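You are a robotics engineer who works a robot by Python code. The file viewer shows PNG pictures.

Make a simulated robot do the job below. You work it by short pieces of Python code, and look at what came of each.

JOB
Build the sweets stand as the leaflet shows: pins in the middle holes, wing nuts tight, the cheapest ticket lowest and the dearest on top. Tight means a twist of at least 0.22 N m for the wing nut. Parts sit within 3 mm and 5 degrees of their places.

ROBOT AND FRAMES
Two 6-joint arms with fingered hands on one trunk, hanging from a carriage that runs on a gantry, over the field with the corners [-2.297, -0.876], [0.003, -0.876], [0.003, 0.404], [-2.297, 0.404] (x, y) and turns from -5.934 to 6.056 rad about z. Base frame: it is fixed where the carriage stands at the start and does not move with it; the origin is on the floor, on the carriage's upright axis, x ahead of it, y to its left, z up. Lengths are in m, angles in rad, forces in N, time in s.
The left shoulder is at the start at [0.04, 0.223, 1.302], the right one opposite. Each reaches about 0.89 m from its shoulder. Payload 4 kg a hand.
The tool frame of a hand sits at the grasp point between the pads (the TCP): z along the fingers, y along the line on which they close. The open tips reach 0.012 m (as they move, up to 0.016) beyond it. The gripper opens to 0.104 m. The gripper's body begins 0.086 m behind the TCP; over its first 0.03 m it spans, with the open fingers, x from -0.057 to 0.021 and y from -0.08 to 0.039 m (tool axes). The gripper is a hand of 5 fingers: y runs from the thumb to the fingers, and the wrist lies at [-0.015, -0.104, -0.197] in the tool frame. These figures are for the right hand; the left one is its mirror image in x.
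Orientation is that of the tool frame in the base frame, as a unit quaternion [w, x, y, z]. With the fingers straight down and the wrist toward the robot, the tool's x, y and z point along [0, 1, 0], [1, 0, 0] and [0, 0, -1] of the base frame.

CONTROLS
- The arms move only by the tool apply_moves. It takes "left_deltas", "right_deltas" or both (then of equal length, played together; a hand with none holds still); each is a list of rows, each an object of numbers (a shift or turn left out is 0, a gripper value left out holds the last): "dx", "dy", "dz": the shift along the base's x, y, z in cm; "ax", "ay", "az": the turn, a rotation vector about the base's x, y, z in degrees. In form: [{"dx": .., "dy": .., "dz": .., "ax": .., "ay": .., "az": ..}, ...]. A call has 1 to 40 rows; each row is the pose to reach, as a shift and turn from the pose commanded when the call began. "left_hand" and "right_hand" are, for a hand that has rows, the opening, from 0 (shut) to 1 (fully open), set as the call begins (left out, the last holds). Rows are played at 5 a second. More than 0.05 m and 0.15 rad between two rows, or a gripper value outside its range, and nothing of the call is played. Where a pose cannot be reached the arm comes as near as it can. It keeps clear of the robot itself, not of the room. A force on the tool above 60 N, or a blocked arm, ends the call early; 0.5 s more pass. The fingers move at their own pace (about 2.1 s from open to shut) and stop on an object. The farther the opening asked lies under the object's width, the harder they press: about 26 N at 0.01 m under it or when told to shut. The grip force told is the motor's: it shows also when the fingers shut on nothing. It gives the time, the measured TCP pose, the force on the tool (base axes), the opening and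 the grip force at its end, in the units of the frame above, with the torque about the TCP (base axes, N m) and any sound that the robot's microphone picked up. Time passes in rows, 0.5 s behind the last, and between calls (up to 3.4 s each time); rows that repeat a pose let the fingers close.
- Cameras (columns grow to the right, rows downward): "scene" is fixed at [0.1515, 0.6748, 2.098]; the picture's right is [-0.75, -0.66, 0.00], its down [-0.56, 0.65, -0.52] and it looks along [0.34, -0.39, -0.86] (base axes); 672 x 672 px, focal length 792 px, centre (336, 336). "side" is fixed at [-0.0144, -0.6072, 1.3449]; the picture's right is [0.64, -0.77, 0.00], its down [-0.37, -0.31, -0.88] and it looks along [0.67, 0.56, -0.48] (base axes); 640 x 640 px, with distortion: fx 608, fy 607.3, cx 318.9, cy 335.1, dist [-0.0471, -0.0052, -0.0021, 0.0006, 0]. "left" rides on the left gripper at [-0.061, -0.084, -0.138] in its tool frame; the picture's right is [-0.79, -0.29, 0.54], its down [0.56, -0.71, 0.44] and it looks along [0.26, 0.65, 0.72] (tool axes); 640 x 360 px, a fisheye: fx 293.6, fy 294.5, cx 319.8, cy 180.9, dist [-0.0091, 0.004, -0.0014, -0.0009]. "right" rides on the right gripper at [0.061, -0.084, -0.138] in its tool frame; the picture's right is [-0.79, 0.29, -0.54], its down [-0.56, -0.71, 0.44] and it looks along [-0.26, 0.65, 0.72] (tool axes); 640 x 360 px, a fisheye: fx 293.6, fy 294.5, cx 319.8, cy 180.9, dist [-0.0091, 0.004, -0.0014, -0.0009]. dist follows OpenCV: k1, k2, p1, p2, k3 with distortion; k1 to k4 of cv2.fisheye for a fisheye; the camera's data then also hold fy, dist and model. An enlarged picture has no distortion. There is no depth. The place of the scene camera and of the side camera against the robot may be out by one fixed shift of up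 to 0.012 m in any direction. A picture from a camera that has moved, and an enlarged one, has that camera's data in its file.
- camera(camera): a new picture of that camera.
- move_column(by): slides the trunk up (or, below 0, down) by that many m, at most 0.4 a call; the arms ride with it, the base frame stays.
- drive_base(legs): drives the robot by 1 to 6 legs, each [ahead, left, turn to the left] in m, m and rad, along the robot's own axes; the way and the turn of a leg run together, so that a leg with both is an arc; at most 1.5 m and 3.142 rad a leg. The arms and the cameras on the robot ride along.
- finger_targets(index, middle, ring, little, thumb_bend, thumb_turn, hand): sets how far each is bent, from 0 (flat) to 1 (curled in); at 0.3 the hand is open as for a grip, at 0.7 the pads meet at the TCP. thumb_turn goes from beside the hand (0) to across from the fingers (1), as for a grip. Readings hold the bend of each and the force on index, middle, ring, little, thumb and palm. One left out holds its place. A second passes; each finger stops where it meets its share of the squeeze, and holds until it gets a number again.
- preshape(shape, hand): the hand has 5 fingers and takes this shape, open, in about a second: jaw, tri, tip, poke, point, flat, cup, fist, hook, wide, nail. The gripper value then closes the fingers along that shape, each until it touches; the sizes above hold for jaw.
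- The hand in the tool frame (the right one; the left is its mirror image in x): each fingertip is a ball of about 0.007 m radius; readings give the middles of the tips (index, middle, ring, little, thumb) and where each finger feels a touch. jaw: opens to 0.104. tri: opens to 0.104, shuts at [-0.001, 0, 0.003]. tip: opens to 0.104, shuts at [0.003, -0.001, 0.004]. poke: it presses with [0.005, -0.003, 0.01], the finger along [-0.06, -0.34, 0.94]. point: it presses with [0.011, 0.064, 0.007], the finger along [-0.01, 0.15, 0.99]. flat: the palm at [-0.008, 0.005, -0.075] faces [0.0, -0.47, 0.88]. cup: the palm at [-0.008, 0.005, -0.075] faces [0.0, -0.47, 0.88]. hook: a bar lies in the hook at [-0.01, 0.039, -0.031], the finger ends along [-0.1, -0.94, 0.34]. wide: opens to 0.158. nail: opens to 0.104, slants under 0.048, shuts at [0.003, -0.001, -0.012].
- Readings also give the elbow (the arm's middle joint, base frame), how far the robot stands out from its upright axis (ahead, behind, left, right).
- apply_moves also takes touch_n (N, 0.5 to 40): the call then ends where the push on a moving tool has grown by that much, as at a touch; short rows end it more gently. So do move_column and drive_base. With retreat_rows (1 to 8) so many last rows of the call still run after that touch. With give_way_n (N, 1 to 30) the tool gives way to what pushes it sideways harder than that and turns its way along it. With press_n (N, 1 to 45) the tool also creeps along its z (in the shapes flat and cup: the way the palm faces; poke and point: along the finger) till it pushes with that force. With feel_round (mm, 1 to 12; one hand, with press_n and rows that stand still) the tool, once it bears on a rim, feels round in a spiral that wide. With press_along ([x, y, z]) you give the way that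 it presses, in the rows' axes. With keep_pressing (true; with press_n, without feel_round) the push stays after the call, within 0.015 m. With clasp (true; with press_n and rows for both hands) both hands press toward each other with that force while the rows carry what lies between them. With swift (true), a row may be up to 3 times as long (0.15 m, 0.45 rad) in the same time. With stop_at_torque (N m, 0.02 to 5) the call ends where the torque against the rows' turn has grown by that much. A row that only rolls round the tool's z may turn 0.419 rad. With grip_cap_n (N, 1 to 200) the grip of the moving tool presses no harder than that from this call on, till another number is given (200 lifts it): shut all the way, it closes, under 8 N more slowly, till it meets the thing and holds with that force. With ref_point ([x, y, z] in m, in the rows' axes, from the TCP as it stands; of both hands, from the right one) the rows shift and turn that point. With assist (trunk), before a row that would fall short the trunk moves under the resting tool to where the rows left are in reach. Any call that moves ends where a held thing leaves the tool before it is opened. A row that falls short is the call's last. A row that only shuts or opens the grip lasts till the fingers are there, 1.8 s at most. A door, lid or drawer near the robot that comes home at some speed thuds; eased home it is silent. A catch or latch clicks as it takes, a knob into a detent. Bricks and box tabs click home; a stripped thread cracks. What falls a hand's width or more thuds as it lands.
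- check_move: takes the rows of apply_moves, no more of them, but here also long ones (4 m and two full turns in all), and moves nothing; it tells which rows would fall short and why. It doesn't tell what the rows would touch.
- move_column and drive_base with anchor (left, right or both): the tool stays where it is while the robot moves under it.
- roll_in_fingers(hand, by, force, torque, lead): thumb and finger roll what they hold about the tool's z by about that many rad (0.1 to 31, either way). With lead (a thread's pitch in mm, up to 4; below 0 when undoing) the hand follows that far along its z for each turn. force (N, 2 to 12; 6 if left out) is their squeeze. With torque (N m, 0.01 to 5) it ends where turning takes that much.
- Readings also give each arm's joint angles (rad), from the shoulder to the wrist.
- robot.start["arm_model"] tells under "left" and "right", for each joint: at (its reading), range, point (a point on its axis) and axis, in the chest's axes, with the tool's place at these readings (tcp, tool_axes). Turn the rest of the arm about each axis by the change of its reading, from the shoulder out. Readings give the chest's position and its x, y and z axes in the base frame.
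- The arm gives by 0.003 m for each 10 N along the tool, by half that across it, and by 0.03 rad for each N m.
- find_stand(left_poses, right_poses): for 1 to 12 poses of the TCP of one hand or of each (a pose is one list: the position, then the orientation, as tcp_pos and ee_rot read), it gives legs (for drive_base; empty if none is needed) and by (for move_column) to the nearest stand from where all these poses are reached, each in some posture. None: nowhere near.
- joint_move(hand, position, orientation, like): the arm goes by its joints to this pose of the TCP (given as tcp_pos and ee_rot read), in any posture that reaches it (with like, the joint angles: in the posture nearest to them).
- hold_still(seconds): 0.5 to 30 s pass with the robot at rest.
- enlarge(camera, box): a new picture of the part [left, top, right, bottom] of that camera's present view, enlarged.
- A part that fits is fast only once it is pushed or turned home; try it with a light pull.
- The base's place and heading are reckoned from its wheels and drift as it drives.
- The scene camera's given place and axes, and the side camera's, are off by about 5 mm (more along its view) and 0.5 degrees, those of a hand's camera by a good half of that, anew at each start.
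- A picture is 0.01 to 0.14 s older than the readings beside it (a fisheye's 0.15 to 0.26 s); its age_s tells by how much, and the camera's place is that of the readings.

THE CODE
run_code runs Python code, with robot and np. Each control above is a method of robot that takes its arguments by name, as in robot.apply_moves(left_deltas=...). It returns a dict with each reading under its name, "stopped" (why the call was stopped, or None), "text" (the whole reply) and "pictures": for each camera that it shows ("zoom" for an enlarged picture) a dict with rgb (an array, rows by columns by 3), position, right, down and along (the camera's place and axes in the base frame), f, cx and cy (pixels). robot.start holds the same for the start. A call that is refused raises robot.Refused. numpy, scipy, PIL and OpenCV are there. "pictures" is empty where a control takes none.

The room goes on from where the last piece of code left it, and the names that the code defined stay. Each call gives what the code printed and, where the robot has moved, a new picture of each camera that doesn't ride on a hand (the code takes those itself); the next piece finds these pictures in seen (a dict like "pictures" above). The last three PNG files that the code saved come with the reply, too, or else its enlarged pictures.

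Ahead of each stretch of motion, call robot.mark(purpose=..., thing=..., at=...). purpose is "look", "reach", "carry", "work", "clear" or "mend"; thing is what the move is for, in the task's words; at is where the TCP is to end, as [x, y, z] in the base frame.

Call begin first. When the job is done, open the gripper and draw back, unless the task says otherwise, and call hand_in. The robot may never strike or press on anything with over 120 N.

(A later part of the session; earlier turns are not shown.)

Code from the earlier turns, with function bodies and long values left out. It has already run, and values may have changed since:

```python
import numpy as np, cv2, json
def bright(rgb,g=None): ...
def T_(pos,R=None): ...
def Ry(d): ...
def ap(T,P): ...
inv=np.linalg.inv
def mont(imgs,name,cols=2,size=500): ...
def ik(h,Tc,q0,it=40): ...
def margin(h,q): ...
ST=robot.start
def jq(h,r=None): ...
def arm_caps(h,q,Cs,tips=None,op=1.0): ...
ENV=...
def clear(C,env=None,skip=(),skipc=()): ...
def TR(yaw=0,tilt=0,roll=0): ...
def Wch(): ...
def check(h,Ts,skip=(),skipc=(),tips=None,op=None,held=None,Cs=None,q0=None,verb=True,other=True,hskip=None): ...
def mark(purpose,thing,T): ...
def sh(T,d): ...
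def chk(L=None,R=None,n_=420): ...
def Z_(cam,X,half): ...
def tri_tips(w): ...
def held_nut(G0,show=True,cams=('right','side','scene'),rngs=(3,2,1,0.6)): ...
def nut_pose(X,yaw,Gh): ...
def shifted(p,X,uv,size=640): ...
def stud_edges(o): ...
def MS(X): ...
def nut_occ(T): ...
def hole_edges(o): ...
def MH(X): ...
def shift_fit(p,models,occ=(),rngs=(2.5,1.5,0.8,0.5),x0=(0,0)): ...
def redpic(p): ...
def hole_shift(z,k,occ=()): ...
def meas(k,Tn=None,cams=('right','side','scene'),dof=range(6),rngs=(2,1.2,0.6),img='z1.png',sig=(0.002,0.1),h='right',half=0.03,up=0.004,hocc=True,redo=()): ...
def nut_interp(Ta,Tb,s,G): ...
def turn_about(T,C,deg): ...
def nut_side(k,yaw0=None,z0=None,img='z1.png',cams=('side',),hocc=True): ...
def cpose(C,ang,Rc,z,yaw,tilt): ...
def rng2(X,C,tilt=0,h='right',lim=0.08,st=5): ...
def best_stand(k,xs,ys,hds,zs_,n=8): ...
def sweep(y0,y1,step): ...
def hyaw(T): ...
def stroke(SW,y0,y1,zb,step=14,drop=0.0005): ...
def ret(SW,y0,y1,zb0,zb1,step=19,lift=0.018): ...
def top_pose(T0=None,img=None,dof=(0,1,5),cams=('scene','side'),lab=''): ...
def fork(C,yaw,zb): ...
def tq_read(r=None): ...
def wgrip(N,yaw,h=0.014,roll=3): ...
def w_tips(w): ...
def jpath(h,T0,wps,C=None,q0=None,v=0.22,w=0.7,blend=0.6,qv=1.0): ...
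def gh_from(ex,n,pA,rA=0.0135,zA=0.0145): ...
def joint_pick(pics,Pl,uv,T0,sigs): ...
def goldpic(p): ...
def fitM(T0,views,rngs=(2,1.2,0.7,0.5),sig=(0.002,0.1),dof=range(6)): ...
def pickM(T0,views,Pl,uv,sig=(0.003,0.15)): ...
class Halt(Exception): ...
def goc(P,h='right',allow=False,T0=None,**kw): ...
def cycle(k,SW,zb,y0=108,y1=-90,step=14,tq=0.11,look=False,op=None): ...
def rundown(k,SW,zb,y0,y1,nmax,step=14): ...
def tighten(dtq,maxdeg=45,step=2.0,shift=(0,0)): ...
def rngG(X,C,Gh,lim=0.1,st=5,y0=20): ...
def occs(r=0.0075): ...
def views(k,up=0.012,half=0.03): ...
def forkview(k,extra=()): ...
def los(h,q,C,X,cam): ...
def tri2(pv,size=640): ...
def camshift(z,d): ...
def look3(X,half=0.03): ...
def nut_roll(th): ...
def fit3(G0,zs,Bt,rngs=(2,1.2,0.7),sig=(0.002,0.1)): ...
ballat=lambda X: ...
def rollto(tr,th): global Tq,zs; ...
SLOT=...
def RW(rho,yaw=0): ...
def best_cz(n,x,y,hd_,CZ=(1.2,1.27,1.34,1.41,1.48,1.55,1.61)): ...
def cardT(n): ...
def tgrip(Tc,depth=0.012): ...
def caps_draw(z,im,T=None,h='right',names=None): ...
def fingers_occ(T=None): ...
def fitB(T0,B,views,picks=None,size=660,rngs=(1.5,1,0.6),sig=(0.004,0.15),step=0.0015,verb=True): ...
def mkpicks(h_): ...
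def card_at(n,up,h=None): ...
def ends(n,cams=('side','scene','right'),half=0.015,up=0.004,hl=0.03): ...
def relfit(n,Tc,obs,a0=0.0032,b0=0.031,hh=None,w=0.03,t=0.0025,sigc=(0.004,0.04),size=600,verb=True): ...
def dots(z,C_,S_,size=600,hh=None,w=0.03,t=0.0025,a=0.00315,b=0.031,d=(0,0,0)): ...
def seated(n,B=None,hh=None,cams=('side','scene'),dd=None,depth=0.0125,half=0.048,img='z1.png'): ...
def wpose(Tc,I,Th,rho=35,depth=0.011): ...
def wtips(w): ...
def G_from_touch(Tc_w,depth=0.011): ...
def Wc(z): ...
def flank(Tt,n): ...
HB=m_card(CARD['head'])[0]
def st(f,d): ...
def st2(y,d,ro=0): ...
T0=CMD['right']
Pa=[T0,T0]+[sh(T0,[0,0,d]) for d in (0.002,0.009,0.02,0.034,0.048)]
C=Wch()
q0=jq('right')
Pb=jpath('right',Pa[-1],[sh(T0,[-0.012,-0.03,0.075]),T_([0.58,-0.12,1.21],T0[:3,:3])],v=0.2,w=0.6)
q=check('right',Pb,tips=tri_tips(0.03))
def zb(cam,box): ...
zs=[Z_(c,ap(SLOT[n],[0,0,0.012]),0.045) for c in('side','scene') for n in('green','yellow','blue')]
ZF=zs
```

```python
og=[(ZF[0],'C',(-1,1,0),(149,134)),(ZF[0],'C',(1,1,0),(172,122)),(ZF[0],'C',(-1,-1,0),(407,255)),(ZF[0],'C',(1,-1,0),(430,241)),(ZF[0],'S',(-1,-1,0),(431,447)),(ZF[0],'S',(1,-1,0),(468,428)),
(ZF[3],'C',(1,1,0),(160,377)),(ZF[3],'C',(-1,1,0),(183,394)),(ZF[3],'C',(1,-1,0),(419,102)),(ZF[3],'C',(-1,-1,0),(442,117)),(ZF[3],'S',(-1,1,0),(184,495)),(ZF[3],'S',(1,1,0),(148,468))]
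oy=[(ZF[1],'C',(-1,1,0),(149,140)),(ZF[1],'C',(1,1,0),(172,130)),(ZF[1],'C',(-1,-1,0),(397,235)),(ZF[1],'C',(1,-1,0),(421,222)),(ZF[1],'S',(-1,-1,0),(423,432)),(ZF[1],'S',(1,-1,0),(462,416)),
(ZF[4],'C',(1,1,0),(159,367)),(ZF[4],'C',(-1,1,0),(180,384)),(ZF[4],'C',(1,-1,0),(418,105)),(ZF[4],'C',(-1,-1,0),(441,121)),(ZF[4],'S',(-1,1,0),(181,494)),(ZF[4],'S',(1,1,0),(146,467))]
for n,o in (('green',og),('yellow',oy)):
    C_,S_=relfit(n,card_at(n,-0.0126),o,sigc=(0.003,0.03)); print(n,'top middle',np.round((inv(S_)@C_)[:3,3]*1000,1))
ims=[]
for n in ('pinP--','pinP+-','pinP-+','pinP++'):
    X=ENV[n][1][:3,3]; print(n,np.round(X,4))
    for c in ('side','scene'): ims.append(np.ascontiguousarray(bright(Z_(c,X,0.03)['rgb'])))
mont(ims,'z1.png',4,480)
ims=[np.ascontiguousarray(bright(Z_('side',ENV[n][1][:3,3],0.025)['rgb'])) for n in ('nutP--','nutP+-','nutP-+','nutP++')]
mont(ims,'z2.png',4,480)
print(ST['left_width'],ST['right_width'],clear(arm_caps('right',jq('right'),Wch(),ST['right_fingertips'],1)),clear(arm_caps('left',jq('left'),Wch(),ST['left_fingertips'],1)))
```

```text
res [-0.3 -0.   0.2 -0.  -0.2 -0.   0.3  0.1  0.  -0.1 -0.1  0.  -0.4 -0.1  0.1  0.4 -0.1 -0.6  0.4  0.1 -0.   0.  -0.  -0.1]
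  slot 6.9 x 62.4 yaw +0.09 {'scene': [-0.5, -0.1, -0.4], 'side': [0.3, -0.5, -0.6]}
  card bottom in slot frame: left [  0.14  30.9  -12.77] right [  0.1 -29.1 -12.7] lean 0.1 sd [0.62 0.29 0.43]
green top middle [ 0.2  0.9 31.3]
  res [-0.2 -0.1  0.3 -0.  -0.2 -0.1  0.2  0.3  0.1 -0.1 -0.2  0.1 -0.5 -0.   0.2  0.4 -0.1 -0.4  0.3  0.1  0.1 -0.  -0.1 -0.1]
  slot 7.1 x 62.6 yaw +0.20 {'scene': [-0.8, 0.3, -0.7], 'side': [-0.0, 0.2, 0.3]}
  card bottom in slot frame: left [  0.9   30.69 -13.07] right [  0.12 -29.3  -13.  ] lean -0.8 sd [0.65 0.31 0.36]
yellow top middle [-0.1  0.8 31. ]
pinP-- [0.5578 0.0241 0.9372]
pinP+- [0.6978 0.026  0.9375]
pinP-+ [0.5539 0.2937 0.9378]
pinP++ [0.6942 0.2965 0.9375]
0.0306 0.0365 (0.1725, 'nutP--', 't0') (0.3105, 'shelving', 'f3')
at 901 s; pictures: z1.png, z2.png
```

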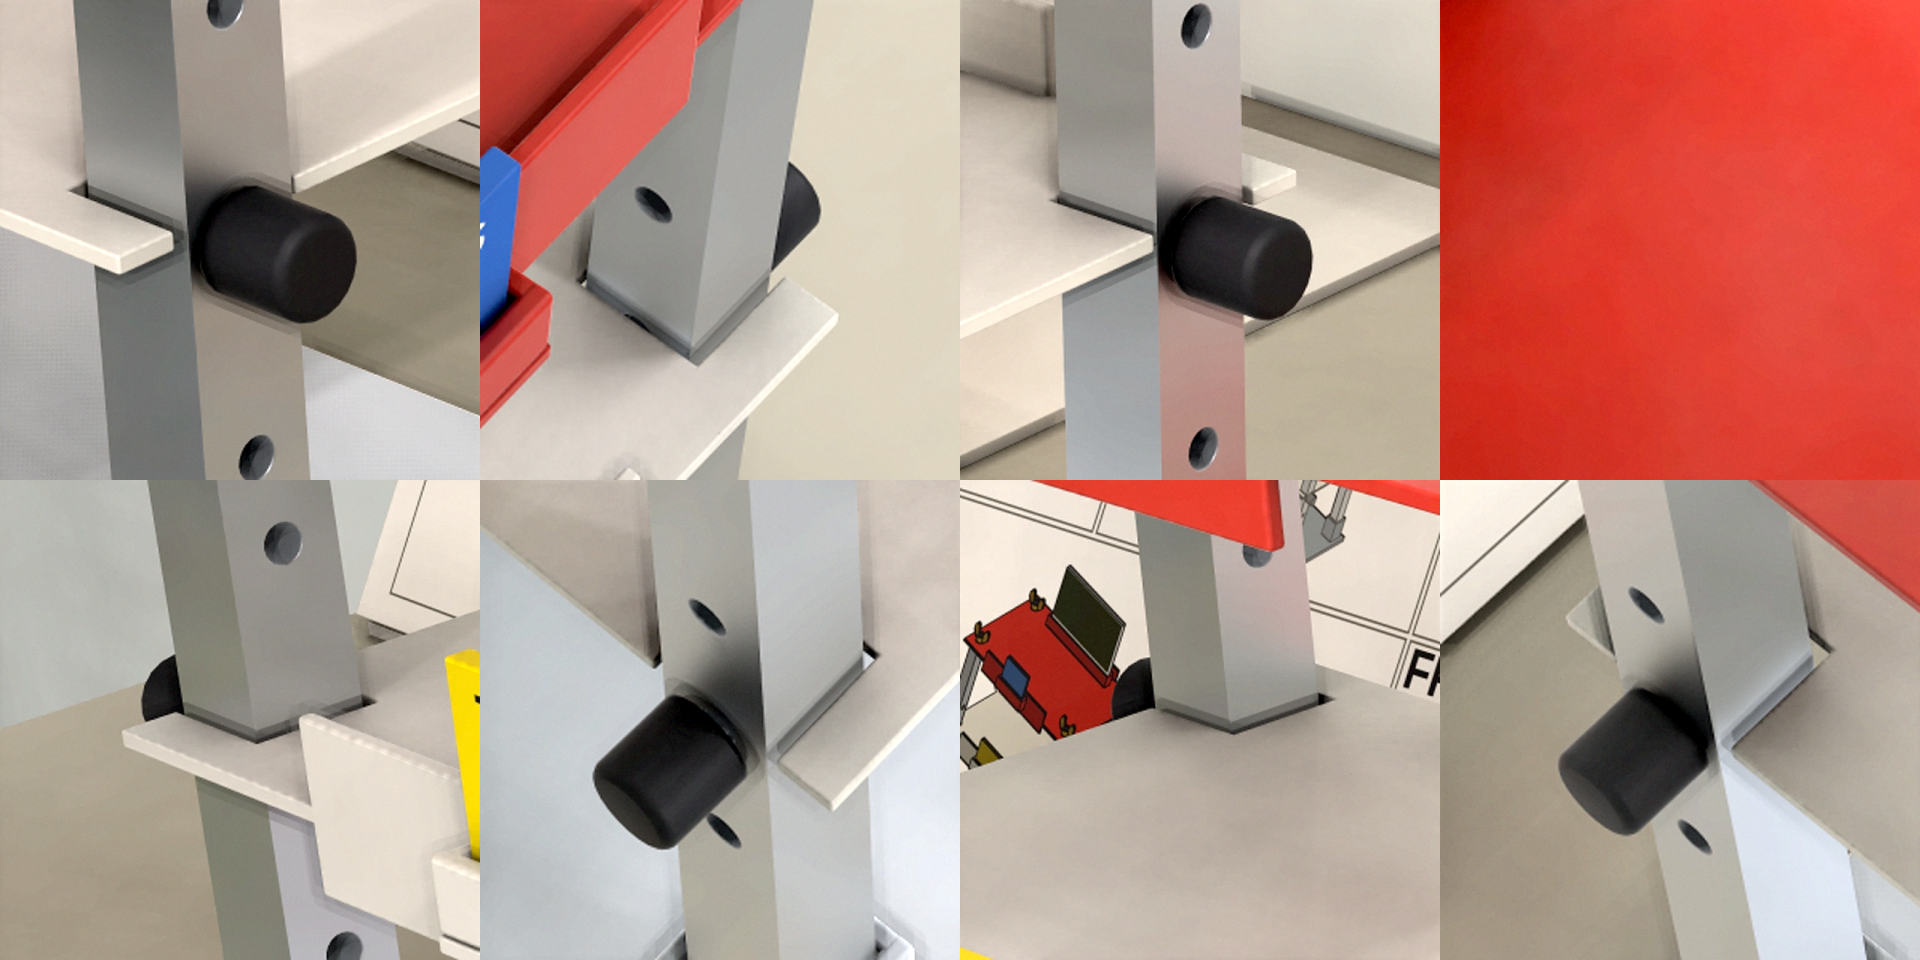

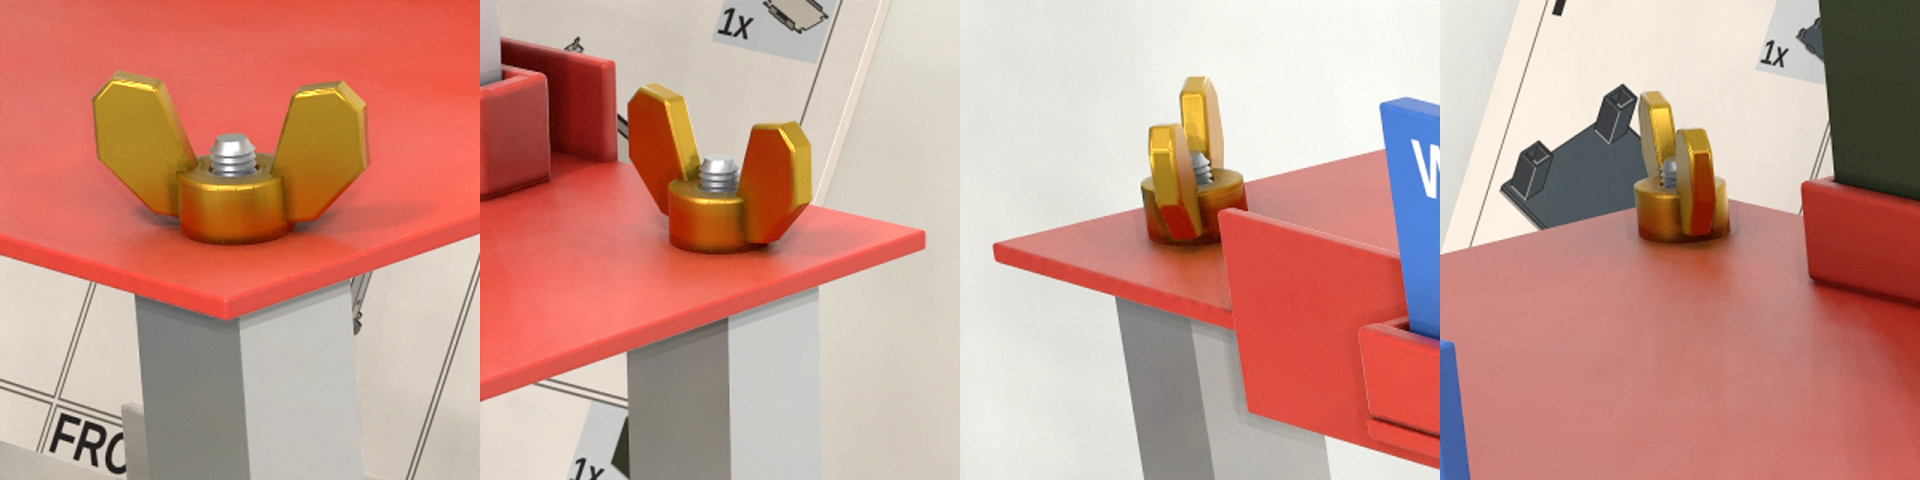

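Request:
hand_in()

```text
Handed in.
```

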